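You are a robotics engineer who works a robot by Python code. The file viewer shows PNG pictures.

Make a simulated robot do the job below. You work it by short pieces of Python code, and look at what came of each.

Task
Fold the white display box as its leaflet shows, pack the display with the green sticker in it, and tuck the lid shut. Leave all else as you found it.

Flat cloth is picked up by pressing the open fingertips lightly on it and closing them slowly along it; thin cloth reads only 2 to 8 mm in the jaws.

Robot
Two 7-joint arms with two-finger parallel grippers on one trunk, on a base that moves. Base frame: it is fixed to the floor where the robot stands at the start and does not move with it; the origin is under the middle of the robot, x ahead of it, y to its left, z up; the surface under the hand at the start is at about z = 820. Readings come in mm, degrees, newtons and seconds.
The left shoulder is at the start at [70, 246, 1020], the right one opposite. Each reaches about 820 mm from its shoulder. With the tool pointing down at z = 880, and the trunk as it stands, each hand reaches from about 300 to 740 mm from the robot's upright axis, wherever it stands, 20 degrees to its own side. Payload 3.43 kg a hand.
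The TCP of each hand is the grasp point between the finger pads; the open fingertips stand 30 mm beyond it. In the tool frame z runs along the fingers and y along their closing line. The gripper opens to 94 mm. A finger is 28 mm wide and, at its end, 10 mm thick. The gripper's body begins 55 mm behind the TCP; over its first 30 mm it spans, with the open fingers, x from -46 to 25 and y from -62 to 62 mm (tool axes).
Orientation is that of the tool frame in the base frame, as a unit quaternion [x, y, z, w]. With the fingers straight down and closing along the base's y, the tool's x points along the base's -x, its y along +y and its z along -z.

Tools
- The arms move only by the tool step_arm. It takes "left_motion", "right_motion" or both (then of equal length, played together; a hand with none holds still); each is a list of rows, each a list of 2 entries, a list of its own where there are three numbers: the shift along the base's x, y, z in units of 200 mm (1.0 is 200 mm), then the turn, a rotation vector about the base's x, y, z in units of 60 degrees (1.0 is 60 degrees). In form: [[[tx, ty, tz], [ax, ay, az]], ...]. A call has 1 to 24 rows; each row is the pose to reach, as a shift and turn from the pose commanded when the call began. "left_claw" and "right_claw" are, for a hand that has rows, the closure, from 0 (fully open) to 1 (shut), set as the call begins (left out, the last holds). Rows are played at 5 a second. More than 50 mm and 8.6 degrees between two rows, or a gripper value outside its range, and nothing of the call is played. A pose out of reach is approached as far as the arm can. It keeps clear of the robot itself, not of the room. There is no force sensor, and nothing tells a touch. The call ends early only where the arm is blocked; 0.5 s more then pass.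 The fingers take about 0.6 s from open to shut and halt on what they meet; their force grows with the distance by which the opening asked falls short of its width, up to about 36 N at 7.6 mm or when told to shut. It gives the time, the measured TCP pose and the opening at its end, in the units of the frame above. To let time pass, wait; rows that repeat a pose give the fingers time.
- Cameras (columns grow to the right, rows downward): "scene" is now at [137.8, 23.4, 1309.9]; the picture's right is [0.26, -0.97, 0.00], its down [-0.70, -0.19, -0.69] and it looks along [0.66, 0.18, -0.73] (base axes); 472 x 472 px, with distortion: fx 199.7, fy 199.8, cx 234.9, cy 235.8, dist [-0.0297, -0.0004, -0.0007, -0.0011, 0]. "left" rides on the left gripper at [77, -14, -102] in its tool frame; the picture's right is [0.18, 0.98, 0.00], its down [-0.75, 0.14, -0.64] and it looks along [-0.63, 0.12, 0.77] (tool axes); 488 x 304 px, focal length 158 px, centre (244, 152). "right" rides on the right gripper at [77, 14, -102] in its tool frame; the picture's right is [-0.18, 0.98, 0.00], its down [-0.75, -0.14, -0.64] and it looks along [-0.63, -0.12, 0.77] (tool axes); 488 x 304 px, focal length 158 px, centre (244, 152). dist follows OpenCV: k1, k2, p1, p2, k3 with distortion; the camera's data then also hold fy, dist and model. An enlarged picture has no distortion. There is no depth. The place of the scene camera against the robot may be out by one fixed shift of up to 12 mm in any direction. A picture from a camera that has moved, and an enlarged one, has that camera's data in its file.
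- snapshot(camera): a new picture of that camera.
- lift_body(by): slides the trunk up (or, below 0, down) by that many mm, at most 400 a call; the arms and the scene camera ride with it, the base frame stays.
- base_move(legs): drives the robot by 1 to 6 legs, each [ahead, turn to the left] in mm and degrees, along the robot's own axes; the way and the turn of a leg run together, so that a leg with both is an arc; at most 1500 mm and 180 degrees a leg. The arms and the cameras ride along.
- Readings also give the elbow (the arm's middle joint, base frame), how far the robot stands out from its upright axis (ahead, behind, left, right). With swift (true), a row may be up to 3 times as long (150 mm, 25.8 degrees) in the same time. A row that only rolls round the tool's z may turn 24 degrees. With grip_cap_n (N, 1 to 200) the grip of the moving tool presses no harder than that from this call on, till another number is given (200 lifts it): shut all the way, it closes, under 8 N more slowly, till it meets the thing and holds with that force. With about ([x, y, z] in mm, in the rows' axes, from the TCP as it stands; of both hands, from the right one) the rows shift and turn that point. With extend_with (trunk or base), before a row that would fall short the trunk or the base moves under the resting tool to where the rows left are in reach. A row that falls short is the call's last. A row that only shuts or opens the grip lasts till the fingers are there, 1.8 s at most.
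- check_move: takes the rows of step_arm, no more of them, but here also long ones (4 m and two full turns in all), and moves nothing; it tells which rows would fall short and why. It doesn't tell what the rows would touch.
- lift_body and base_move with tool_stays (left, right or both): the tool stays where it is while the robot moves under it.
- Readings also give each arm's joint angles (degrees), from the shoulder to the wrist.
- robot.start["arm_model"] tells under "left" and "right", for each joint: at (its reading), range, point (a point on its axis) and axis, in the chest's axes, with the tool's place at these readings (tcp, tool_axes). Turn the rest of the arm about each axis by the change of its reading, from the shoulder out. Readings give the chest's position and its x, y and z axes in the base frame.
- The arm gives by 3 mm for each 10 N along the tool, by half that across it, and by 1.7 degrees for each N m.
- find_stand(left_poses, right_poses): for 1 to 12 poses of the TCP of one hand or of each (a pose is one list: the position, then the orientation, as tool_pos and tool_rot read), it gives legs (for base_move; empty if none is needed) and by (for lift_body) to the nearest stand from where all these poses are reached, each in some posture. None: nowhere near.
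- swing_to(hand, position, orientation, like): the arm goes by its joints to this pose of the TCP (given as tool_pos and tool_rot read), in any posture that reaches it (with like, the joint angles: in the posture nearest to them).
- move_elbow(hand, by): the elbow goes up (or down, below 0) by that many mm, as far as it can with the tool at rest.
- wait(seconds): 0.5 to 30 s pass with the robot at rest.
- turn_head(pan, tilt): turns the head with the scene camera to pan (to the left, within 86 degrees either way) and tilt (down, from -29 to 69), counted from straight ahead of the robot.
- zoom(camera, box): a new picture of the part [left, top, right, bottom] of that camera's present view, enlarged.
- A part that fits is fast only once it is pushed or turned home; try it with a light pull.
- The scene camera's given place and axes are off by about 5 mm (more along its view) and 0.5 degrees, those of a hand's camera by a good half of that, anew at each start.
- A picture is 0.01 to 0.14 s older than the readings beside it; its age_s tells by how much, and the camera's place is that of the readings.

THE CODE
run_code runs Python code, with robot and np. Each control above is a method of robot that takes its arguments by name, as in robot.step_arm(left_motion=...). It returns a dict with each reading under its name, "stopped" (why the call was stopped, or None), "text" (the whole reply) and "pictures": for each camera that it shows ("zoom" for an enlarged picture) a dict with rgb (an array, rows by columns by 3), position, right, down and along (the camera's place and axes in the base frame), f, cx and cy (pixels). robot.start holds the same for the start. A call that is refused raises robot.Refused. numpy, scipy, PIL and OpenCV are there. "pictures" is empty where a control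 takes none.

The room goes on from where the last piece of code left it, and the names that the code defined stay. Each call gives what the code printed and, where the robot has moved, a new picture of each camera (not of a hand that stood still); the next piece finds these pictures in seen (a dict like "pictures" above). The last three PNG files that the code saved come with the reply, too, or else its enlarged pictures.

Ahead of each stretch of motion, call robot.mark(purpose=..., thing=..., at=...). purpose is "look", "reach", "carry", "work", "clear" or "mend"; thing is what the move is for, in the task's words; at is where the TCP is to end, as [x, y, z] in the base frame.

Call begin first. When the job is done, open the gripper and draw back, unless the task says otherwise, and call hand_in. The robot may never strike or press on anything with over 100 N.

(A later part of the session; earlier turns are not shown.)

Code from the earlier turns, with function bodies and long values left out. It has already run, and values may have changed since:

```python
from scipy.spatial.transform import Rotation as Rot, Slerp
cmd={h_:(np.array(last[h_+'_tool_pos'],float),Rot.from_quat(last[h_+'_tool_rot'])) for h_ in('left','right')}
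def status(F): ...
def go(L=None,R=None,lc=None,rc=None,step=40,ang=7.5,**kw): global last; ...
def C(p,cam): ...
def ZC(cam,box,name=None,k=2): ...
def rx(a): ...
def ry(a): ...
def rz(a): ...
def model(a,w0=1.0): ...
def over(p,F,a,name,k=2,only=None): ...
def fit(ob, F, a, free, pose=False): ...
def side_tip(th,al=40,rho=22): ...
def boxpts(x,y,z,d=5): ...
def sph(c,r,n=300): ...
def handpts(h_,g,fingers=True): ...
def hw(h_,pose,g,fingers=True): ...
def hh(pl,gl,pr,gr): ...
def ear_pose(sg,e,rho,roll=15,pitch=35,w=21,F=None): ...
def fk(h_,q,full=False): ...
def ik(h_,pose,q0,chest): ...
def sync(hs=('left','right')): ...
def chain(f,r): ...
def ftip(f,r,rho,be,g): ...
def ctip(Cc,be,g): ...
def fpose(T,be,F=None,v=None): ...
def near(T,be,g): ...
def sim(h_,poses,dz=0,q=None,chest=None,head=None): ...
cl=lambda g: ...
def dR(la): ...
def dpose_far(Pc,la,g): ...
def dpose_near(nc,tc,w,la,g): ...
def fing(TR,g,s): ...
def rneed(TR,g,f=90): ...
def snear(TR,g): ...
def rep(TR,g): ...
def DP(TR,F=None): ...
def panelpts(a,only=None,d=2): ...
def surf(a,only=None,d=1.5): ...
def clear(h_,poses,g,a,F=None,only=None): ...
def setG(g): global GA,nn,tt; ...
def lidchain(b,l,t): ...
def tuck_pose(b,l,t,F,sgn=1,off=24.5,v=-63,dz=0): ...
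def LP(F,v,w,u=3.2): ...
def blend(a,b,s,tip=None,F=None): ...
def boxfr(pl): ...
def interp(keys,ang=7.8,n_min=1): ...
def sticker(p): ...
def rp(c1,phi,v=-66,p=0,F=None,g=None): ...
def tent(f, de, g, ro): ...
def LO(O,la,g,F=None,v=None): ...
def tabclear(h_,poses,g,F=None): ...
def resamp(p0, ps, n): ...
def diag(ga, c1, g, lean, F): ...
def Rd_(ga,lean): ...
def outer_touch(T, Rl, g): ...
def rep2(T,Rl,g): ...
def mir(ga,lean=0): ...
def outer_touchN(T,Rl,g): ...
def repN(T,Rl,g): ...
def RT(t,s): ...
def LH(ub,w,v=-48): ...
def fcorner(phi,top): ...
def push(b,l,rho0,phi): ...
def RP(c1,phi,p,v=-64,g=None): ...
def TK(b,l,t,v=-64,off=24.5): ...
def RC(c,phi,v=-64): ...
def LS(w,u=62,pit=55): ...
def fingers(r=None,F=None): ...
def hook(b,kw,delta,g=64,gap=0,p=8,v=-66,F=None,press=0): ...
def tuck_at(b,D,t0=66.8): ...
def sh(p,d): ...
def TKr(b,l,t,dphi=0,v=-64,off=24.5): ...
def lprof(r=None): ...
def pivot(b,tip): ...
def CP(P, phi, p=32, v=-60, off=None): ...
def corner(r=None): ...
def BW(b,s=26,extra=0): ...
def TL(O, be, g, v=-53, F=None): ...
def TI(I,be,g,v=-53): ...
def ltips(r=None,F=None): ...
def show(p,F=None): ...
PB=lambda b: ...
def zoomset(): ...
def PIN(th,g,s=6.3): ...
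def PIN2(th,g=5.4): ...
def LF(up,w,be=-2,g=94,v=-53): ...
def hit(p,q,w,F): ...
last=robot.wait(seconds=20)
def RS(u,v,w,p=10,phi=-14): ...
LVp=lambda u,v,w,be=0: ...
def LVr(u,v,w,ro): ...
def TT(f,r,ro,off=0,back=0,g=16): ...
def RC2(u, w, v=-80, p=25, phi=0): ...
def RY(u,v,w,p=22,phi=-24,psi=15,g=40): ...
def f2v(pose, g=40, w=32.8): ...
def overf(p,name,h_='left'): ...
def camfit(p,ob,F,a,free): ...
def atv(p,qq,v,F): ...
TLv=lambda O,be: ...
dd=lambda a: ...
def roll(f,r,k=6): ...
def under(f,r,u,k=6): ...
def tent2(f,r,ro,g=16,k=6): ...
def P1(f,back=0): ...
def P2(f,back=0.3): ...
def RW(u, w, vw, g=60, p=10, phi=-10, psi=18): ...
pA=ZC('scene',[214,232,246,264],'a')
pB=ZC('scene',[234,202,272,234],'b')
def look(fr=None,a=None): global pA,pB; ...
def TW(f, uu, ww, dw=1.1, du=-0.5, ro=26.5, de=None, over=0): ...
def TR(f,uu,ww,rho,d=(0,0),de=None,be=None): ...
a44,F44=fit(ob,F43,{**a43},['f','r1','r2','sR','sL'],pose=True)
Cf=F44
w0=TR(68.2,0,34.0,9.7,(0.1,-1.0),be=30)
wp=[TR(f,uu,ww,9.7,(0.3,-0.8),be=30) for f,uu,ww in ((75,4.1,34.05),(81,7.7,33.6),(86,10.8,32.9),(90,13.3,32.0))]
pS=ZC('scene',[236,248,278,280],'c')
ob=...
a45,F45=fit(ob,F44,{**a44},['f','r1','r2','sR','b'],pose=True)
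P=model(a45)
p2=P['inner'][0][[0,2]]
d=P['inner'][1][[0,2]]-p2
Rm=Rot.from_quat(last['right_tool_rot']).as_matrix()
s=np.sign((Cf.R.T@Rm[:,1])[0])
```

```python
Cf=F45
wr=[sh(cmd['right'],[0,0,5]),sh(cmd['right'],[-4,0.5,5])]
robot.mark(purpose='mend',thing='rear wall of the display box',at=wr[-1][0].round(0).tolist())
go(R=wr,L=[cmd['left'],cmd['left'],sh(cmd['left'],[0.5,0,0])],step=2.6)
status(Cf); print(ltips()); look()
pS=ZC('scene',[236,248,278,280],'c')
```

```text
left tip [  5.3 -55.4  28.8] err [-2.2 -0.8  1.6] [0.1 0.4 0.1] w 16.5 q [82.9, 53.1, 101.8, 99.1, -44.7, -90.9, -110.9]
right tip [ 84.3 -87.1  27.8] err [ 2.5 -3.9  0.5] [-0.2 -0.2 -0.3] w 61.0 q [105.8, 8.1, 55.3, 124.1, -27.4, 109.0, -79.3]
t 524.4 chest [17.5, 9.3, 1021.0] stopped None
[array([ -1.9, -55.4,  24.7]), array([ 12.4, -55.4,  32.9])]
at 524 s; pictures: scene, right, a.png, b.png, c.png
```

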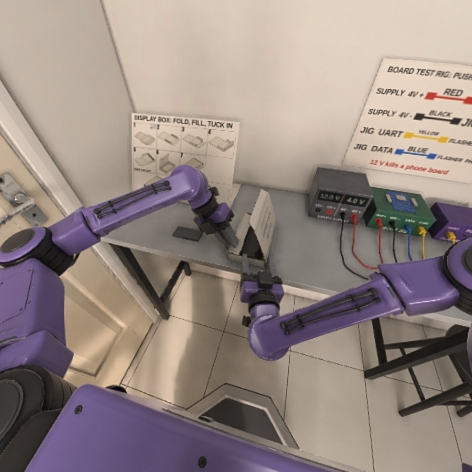

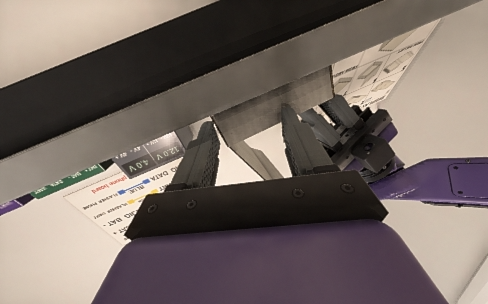

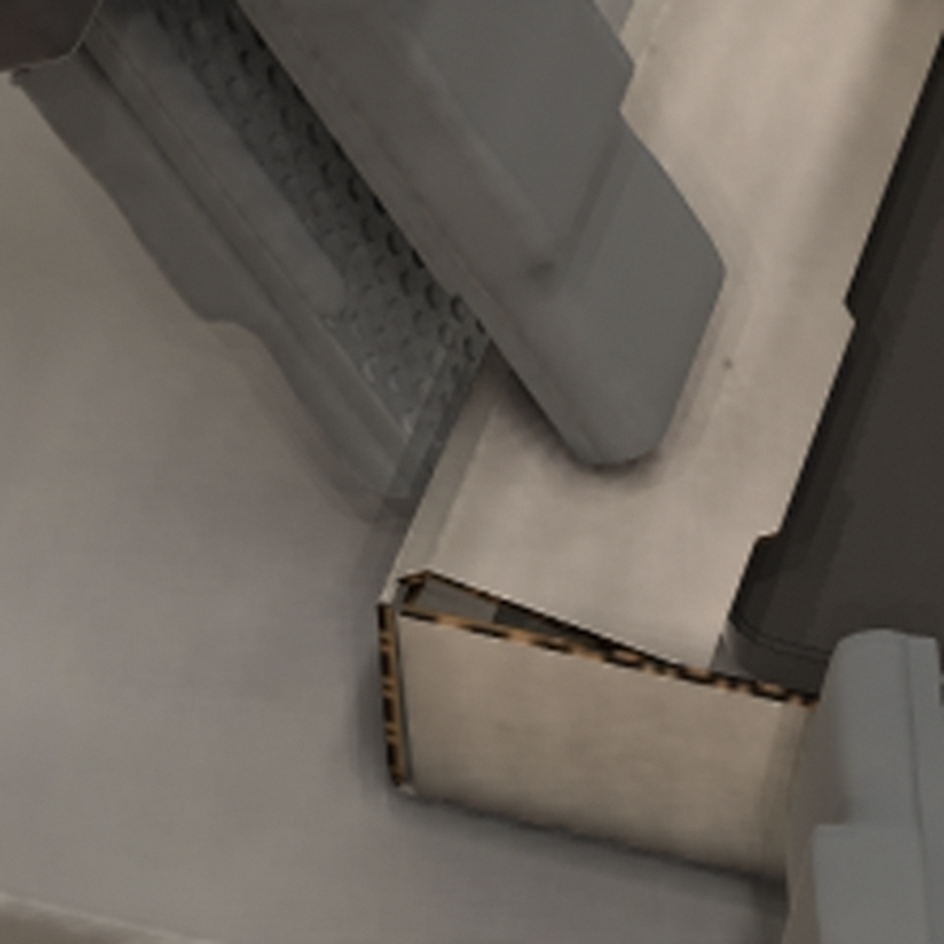

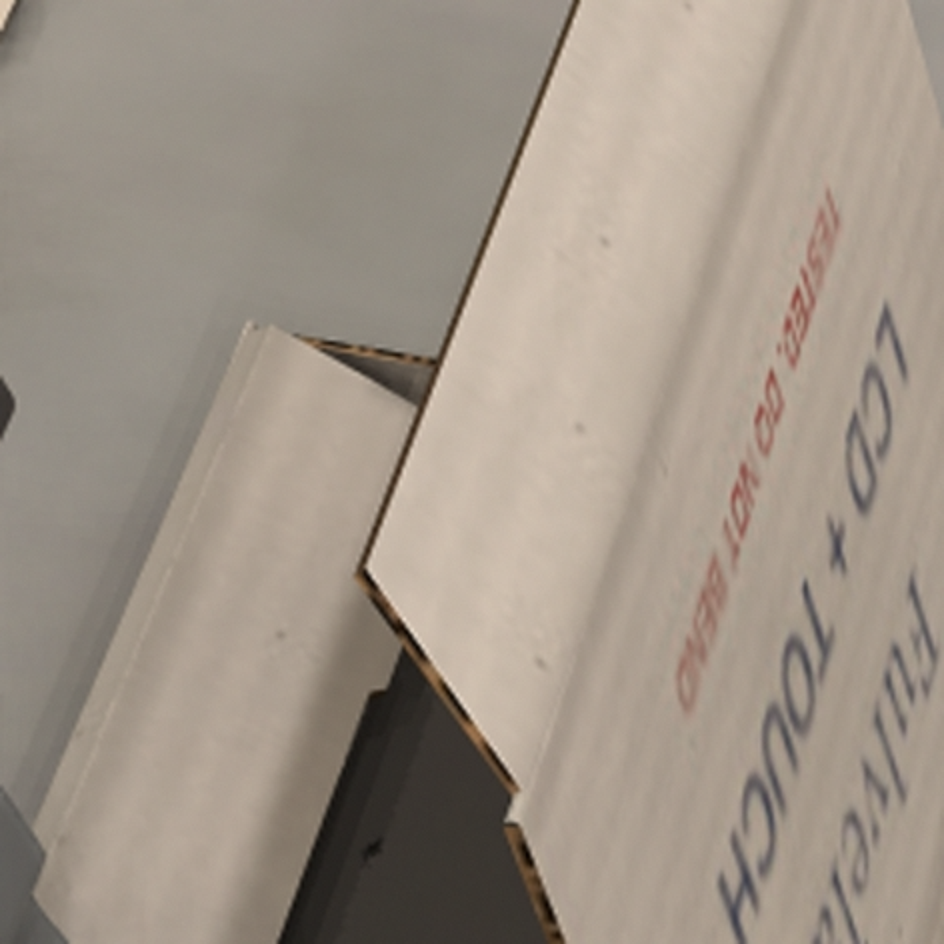

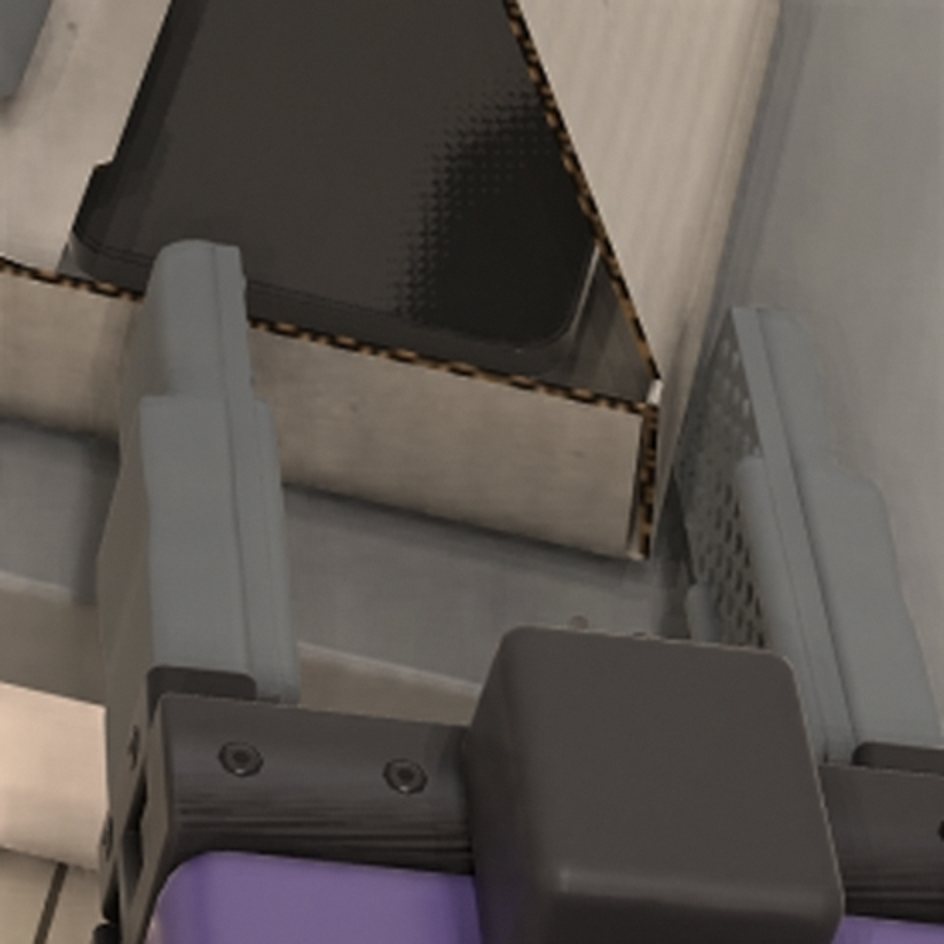

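```python
wl=[TLv([0.9,25.0],32),TLv([1.3,25.8],35.5)]
robot.mark(purpose='mend',thing='far corner flap under the front wall',at=wl[-1][0].round(0).tolist())
go(L=wl,R=[sh(cmd['right'],[0,0,-2])],step=1.5,ang=2)
status(Cf); print(ltips()); look()
pS=ZC('scene',[236,248,278,280],'c')
```

```text
left tip [  4.8 -56.1  27.9] err [-3.1 -2.2 -1.3] [0.3 0.7 0.2] w 16.5 q [80.4, 55.0, 103.4, 99.1, -42.7, -87.2, -115.7]
right tip [ 84.4 -86.9  24.1] err [ 2.5 -3.7 -1.2] [-0.3 -0.4 -0.5] w 61.0 q [105.6, 7.8, 55.1, 124.0, -27.4, 109.2, -79.2]
t 525.5 chest [17.8, 9.8, 1021.0] stopped None
[array([ -1.9, -56.1,  23.2]), array([ 11.6, -56.1,  32.6])]
at 526 s; pictures: scene, left, a.png, b.png, c.png
```

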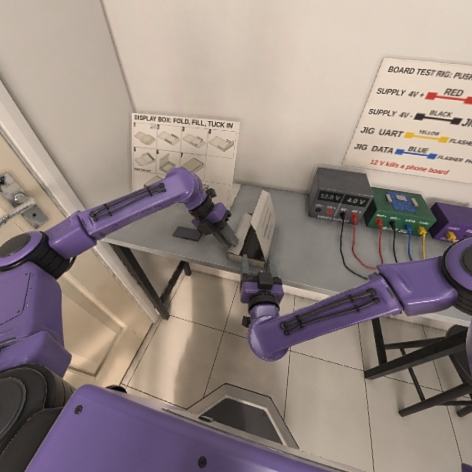

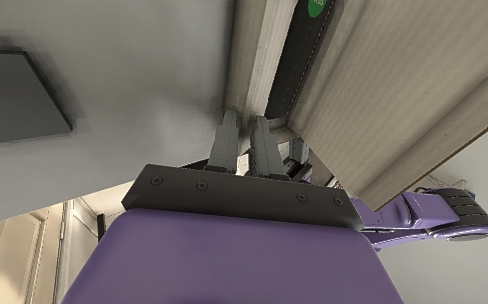

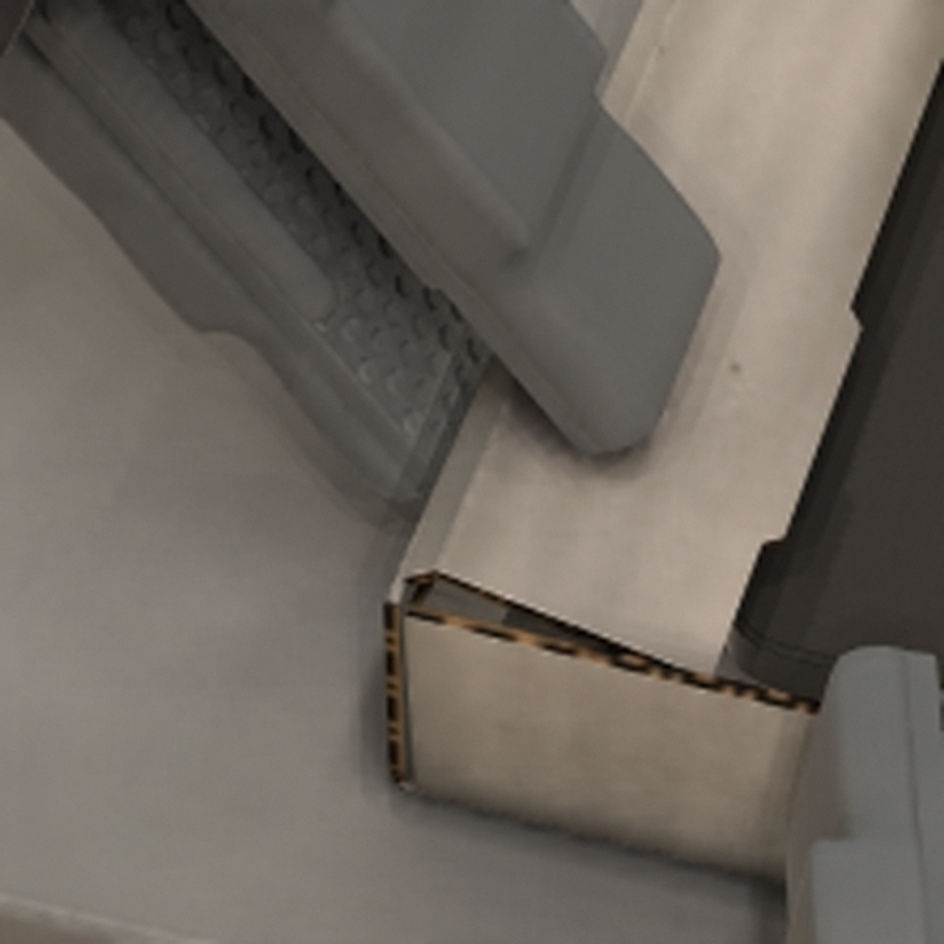

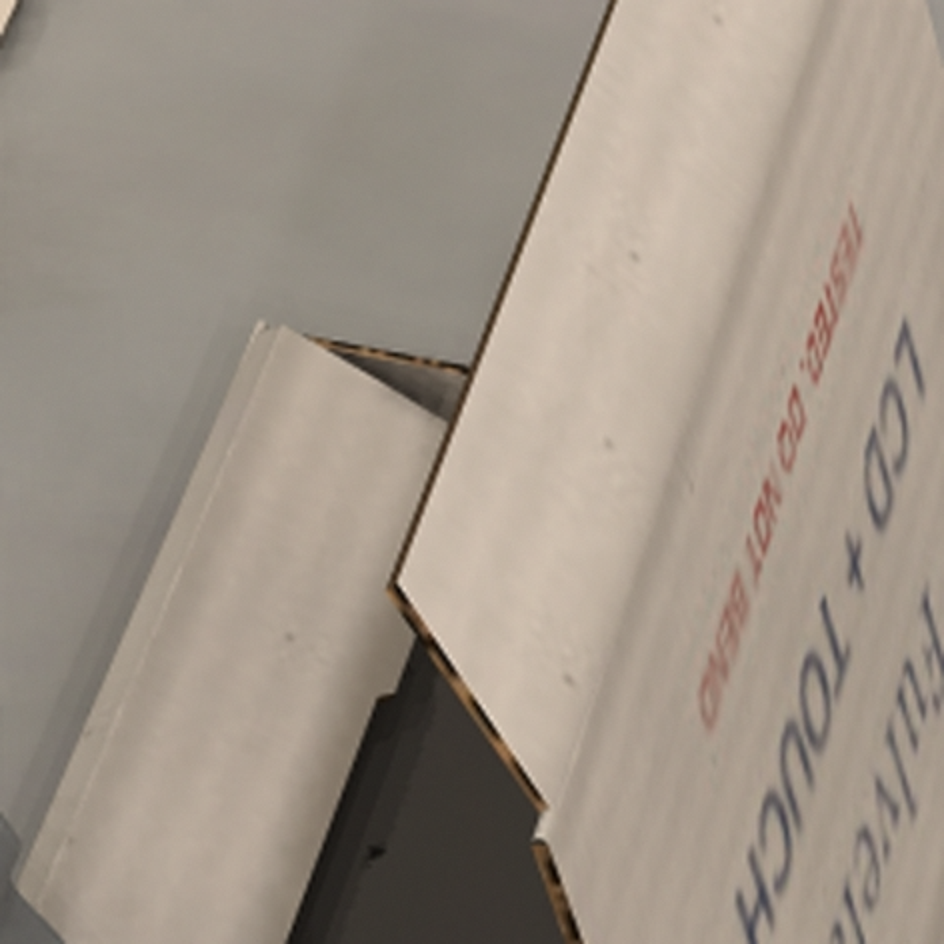

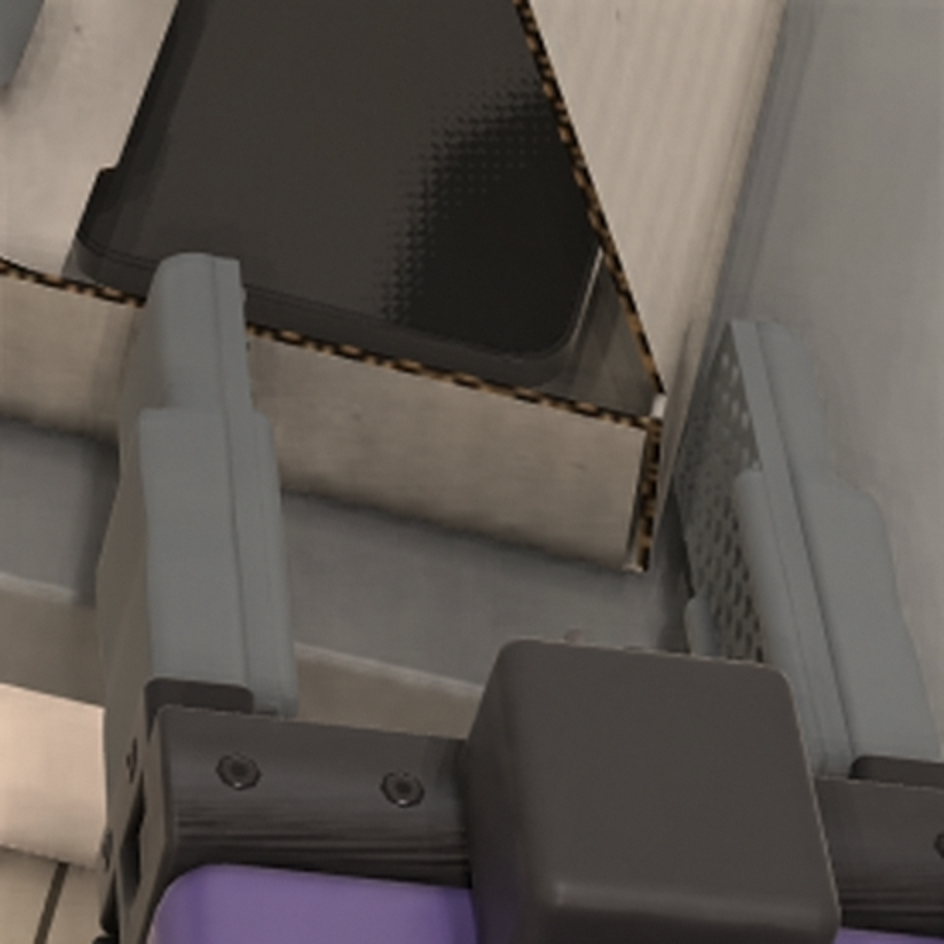

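```python
ob=[(pA,'front',0,(399,789)),(pA,'front',1,(391,604)),(pA,'inner',0,(436,575)),(pA,'inner',2,(764,543)),(pA,'sideR',1,(408,611)),
    (pB,'inner',11,(283,325)),(pS,'back',0,(641,570)),(pS,'back',1,(656,421))]
a46,F46=fit(ob,F45,{**a45},['f','r1','r2','sR','b'],pose=True)
print('far top edge',hit(pB,(320,343),33.2,F46),hit(pB,(465,369),33.2,F46))
P=model(a46); p2=P['inner'][0][[0,2]]; d=P['inner'][1][[0,2]]-p2
print(p2,[round(p2[1]+(u-p2[0])*d[1]/d[0]-0.77,1) for u in (5,8,11,14)])
over(pA,F46,a46,'a',only=['front','inner','side','ridge'])
pL=ZC('left',[215,105,295,165],'b')
```

```text
{'f': 90.1, 'r1': 65.7, 'r2': 44.9, 'sR': 87.6, 'b': 92.1, 'du': 0.3, 'dv': 0.9, 'dth': -0.3} res mm [0.4, 0.3, 0.3, -0.5, 0.1, 0.1, -0.2, -0.1, -0.1, -0.1, -0.1, 0.1, -0.5, 0.4, 0.1, -0.3]
far top edge [ 9.1 92.4 33.2] [29.7 92.8 33.2]
[ 3.69112602 35.64247467] [np.float64(34.4), np.float64(33.2), np.float64(32.1), np.float64(31.0)]
at 526 s; pictures: a.png, b.png
```

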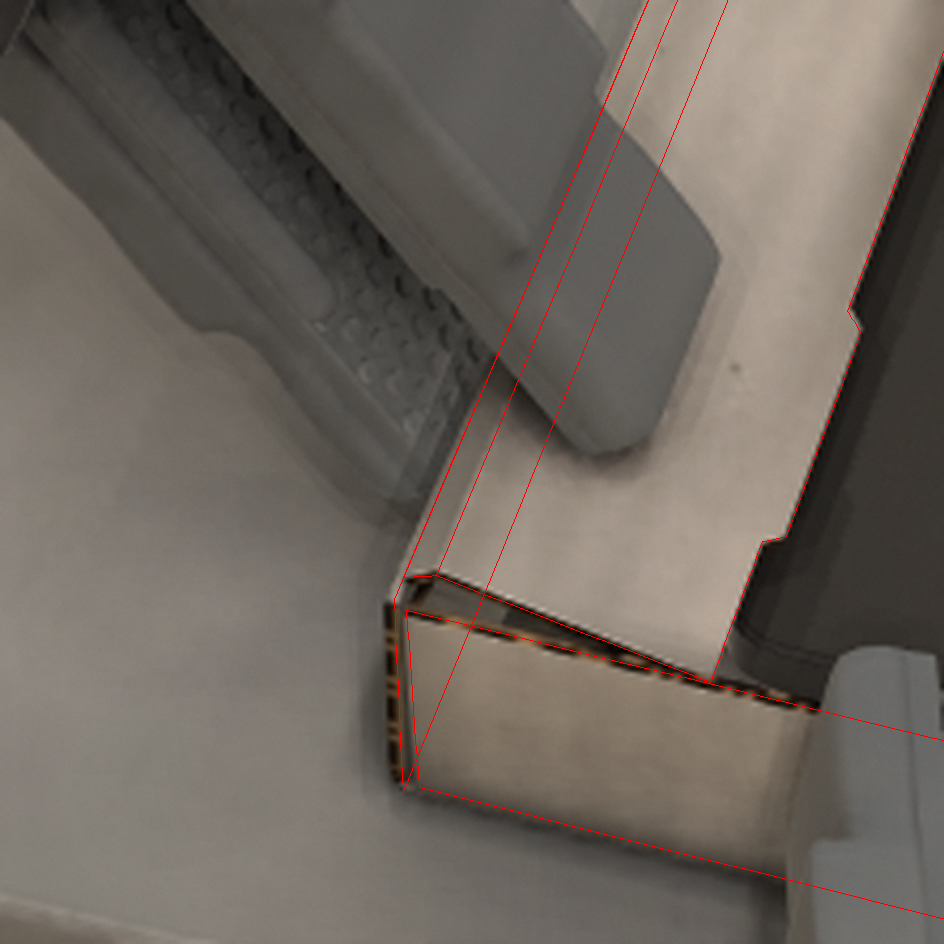

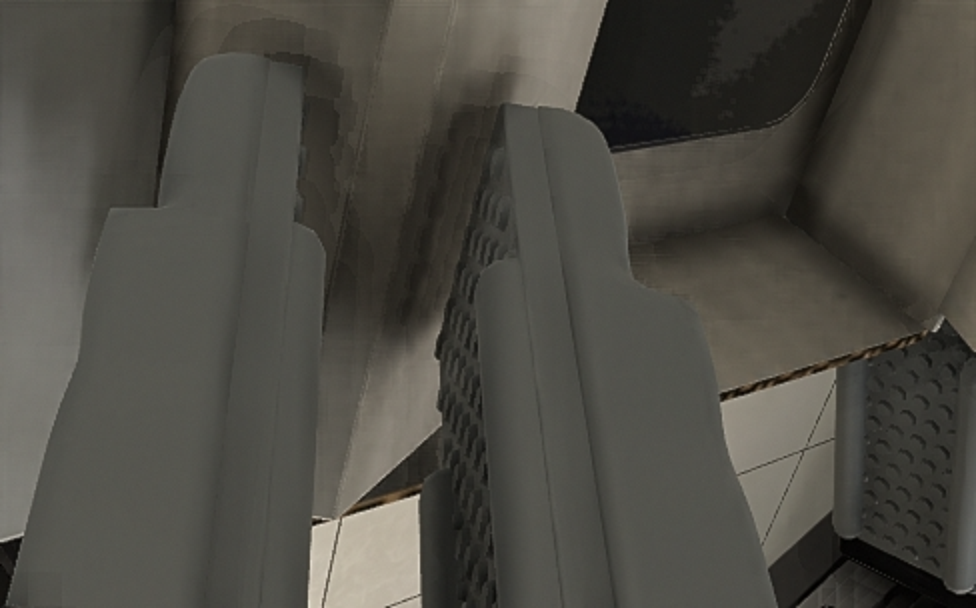

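```python
Cf=F46; VL=-55.5
print(Cf.l(cmd['left'][0]).round(1),Cf.l(TLv([1.3,25.8],35.5)[0]).round(1))
wl=[TLv([1.2,25.8],17)]
robot.mark(purpose='work',thing='inner wall of the display box',at=wl[-1][0].round(0).tolist())
go(L=wl,step=3,ang=3)
status(Cf); print(ltips()); look()
```

```text
[ -9.1 -54.9  53.8] [ -9.1 -55.5  53.8]
left tip [  5.2 -56.1  24.5] err [-3.9 -0.8 -2.5] [0.3 0.6 0. ] w 16.6 q [91.1, 47.2, 95.4, 98.5, -46.9, -100.4, -99.8]
right tip [ 84.3 -87.2  24.6] err [ 2.2 -3.6 -0.8] [-0.1 -0.4 -0.3] w 61.0 q [106.2, 8.3, 55.7, 124.4, -26.8, 108.9, -79.6]
t 527.5 chest [19.0, 11.3, 1015.5] stopped None
[array([ -2.8, -56.1,  22.2]), array([ 13.1, -56.1,  26.9])]
at 528 s; pictures: scene, left, a.png, b.png
```

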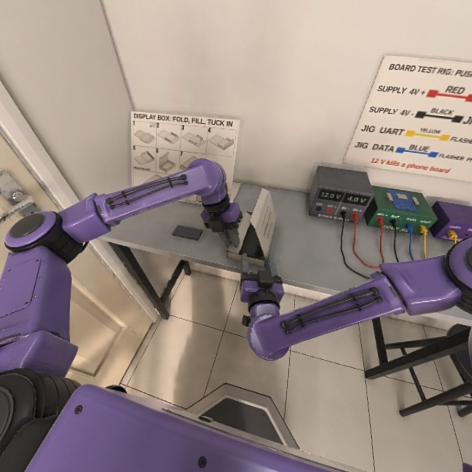

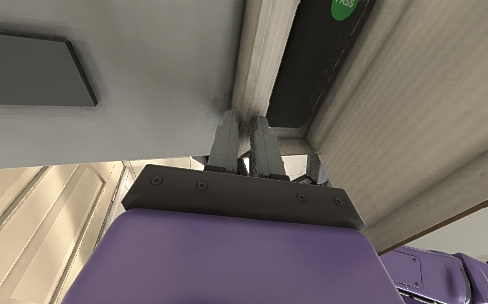

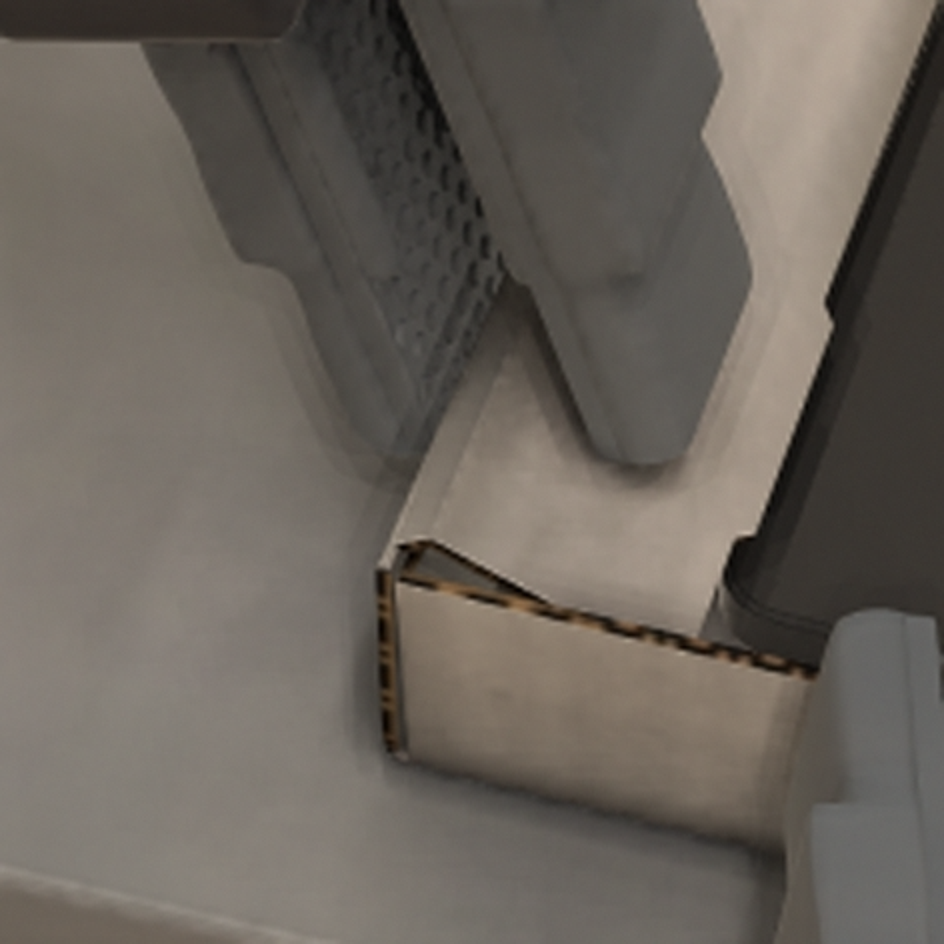

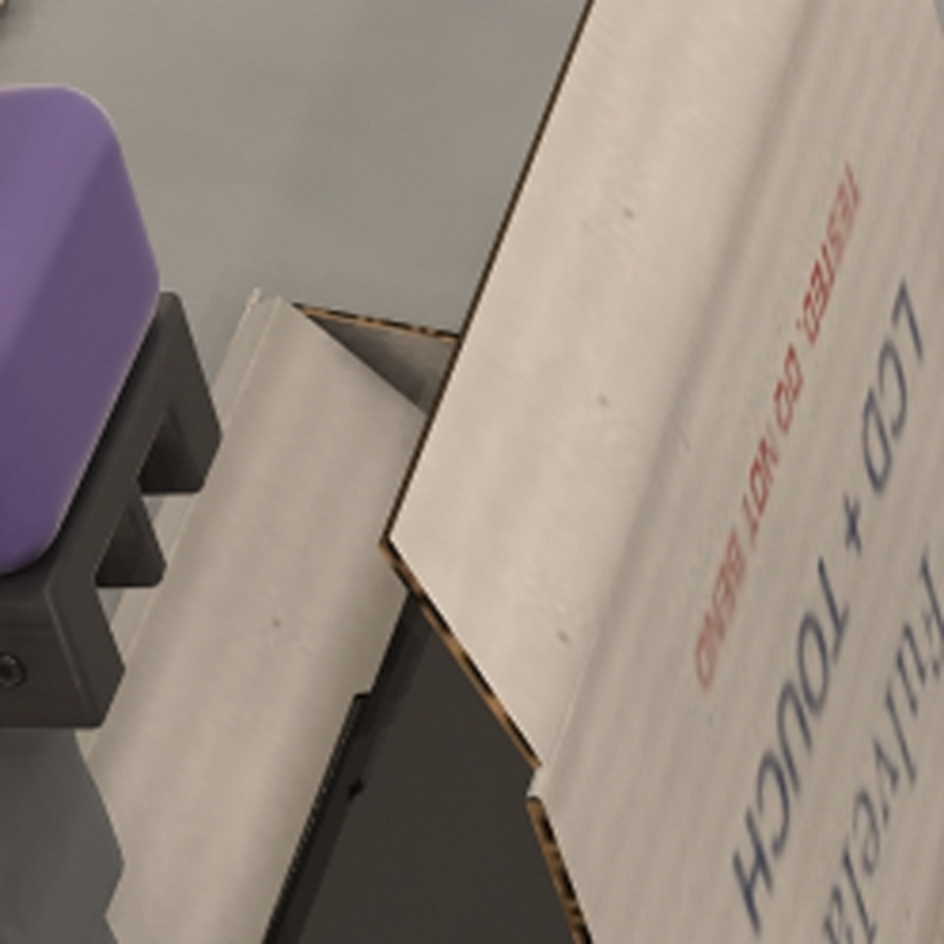

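```python
print('display edge',hit(pA,(722,580),8.5,Cf),hit(pB,(335,800),8.5,Cf))
wl=[TLv([1.0,24],8),TLv([0.8,20],0),TLv([0.3,13],0)]
print([hh(p,16,cmd['right'],60) for p in wl])
robot.mark(purpose='work',thing='inner wall of the display box',at=wl[-1][0].round(0).tolist())
go(L=wl,step=4,ang=3)
status(Cf); print(ltips()); look()
pC=ZC('scene',[205,180,335,310],'b')
pL=ZC('left',[200,90,300,190],'c')
```

```text
display edge [ 27.4 -66.6   8.5] [29.8 25.   8.5]
[np.float64(29.0), np.float64(26.0), np.float64(26.0)]
left tip [  5.1 -56.3  13.8] err [-3.5 -0.9  1.9] [ 0.2  0.4 -0.3] w 17.1 q [96.2, 38.0, 88.0, 96.1, -48.8, -111.9, -87.9]
right tip [ 84.  -87.4  24.5] err [ 2.1 -3.8 -0.9] [-0.2 -0.2 -0.1] w 61.0 q [105.8, 8.0, 55.4, 124.1, -27.2, 109.0, -79.3]
t 529.6 chest [17.1, 10.7, 1017.4] stopped None
[array([ -3.5, -56.3,  13.9]), array([ 13.6, -56.4,  13.7])]
at 530 s; pictures: scene, left, a.png, b.png, c.png
```

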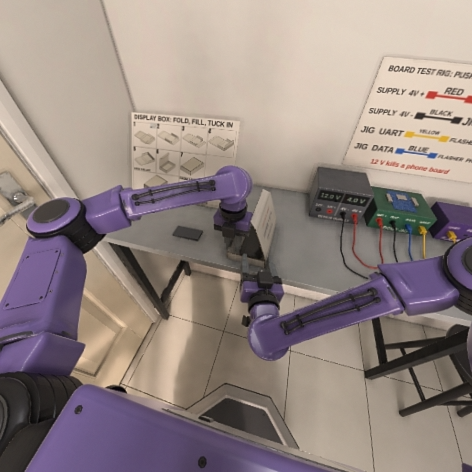

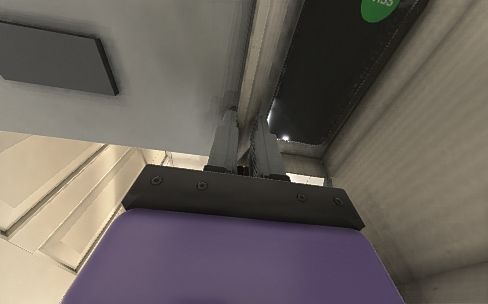

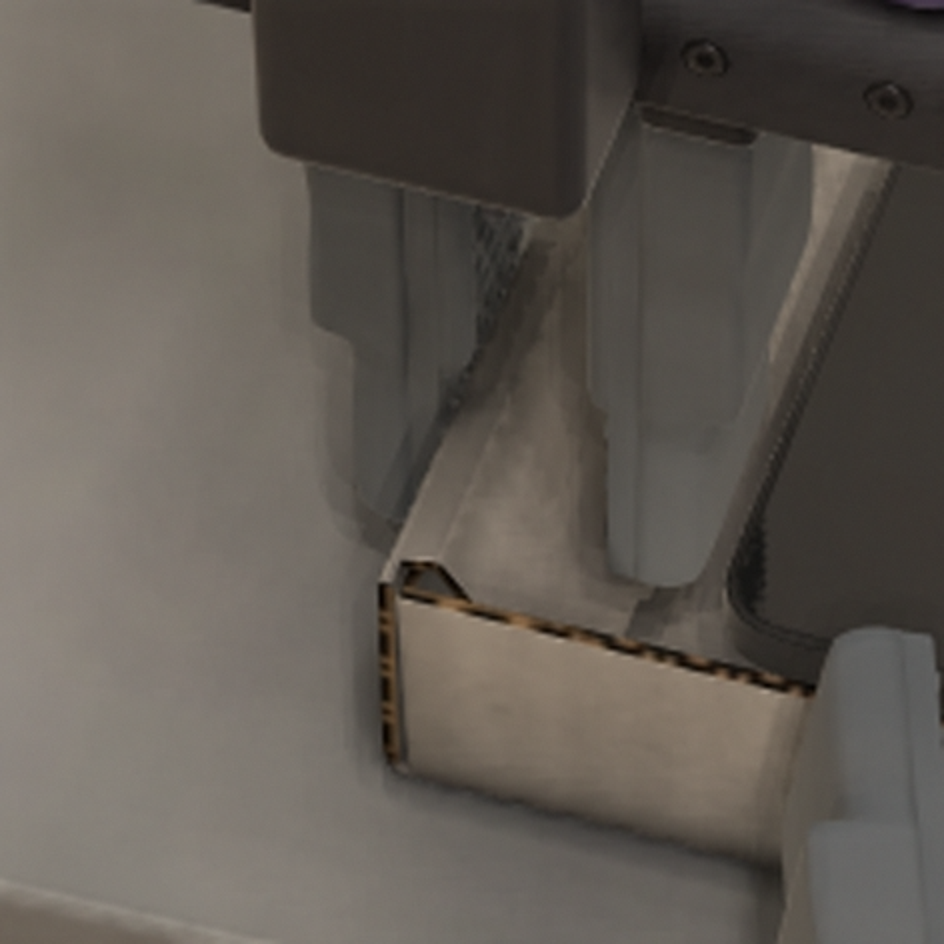

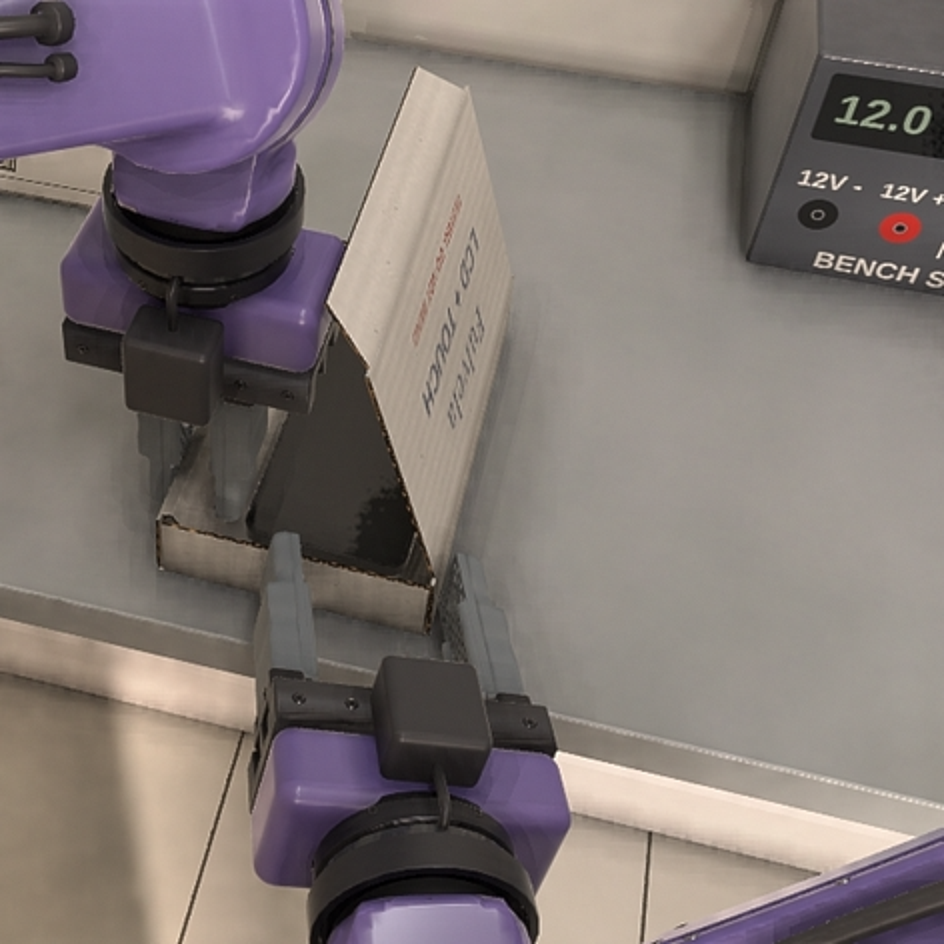

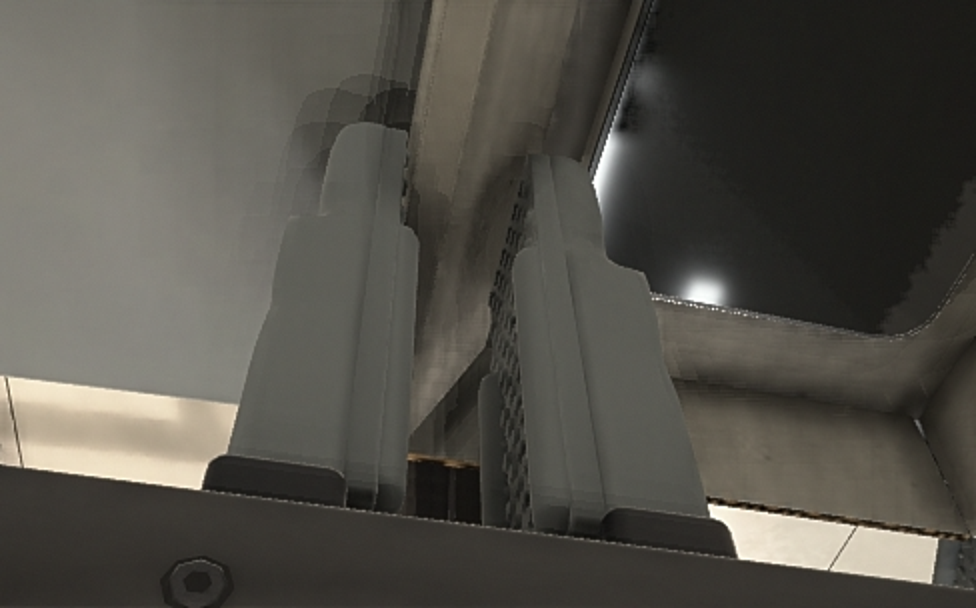

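```python
wl=[TI([13.4,10.6],-7,16.2,VL),TI([9.8,9.3],-14.7,16.2,VL)]
print([hh(p,16,cmd['right'],60) for p in wl+[TI([5.9,8],-22,16,VL)]])
robot.mark(purpose='work',thing='inner wall of the display box',at=wl[-1][0].round(0).tolist())
go(L=wl,step=4,ang=3)
status(Cf); print(ltips())
pA=ZC('scene',[214,232,246,264],'a')
pC=ZC('scene',[205,180,335,310],'b')
pL=ZC('left',[190,30,330,190],'c')
```

```text
[np.float64(25.0), np.float64(24.0), np.float64(23.0)]
left tip [  0.6 -56.9  11.5] err [-1.8 -1.5  1.2] [ 0.2 -0.2 -0.5] w 17.6 q [102.0, 29.9, 79.5, 93.1, -46.2, -120.5, -79.7]
right tip [ 82.8 -86.7  26.4] err [ 0.9 -3.   1. ] [-0.2 -0.2  0. ] w 60.8 q [105.8, 8.1, 55.4, 124.1, -27.3, 108.9, -79.2]
t 531.2 chest [17.2, 8.9, 1018.8] stopped None
[array([ -7.9, -56.8,  13.7]), array([  9.2, -56.9,   9.3])]
at 531 s; pictures: scene, left, a.png, b.png, c.png
```

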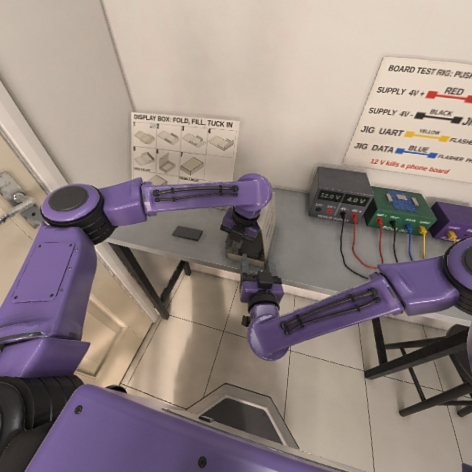

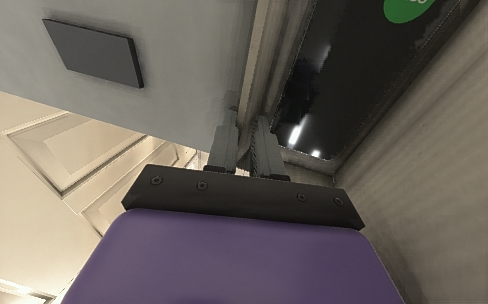

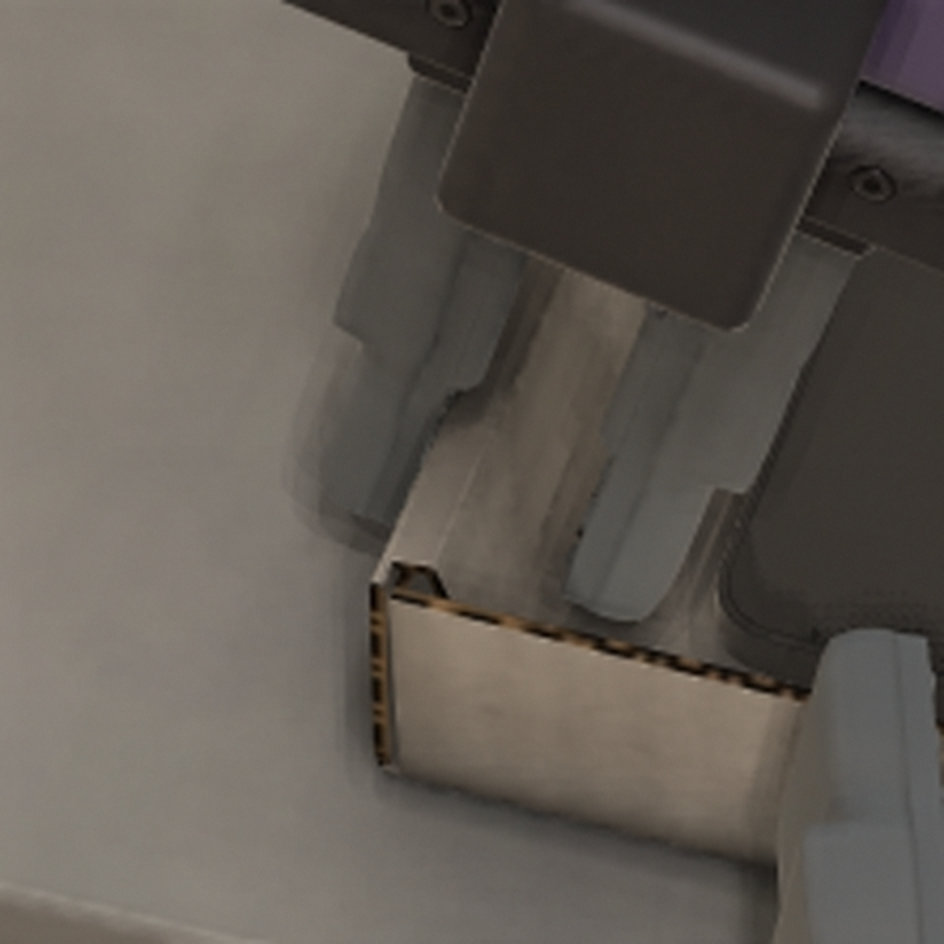

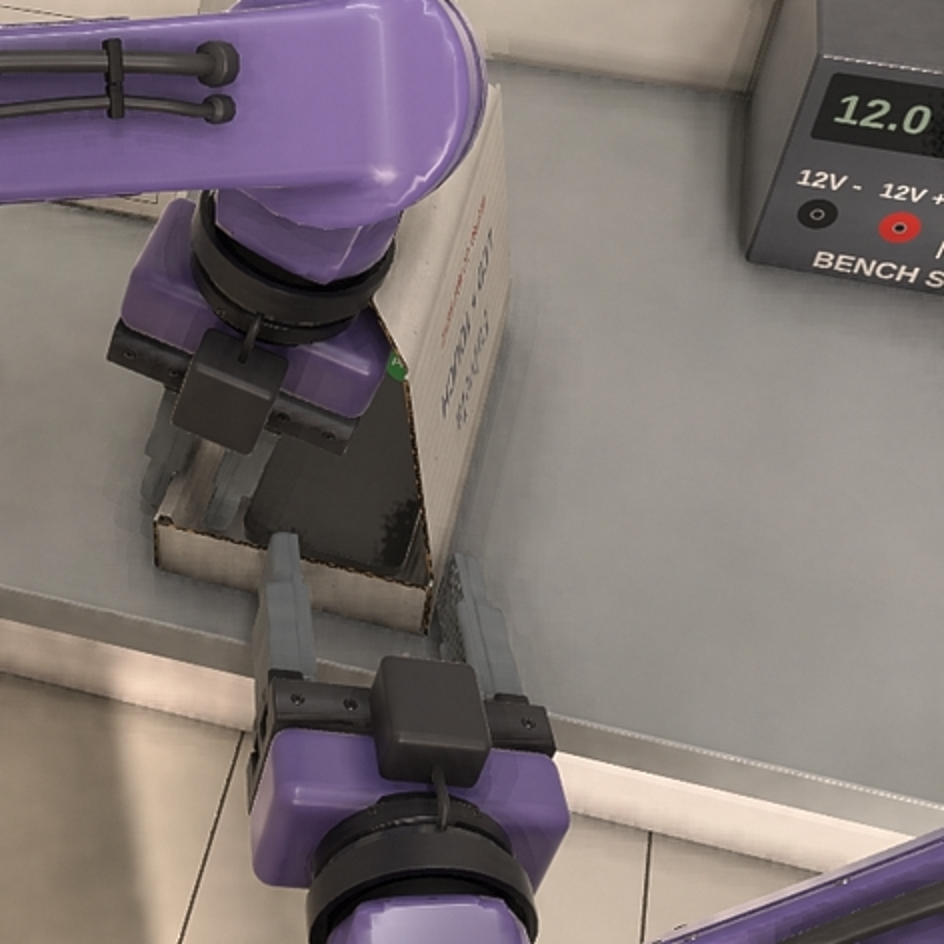

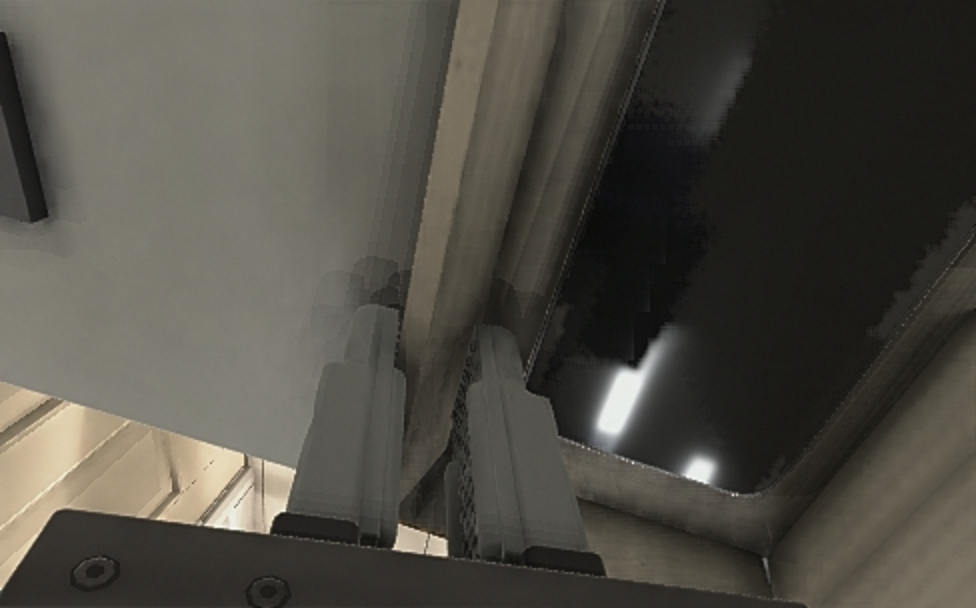

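```python
wl=[TI([5.4,8.3],-22,16.2,VL)]
robot.mark(purpose='work',thing='inner wall of the display box',at=wl[-1][0].round(0).tolist())
go(L=wl,step=3,ang=2.5)
status(Cf); print(ltips())
pA=ZC('scene',[214,232,246,264],'a')
pC=ZC('scene',[205,180,335,310],'b')
pL=ZC('left',[190,0,330,190],'c')
```

```text
left tip [ -2.9 -57.1  12.2] err [-1.1 -1.8  2. ] [ 0.1  0.1 -0.4] w 17.7 q [104.1, 25.4, 75.6, 91.0, -43.6, -126.0, -75.2]
right tip [ 82.5 -86.7  26.8] err [ 0.6 -3.   1.5] [-0.3 -0.   0. ] w 60.5 q [105.8, 8.2, 55.6, 124.2, -27.2, 108.7, -79.2]
t 532.3 chest [16.4, 9.8, 1017.2] stopped None
[array([-11.1, -57.1,  15.5]), array([  5.3, -57.2,   8.9])]
at 532 s; pictures: scene, left, a.png, b.png, c.png
```

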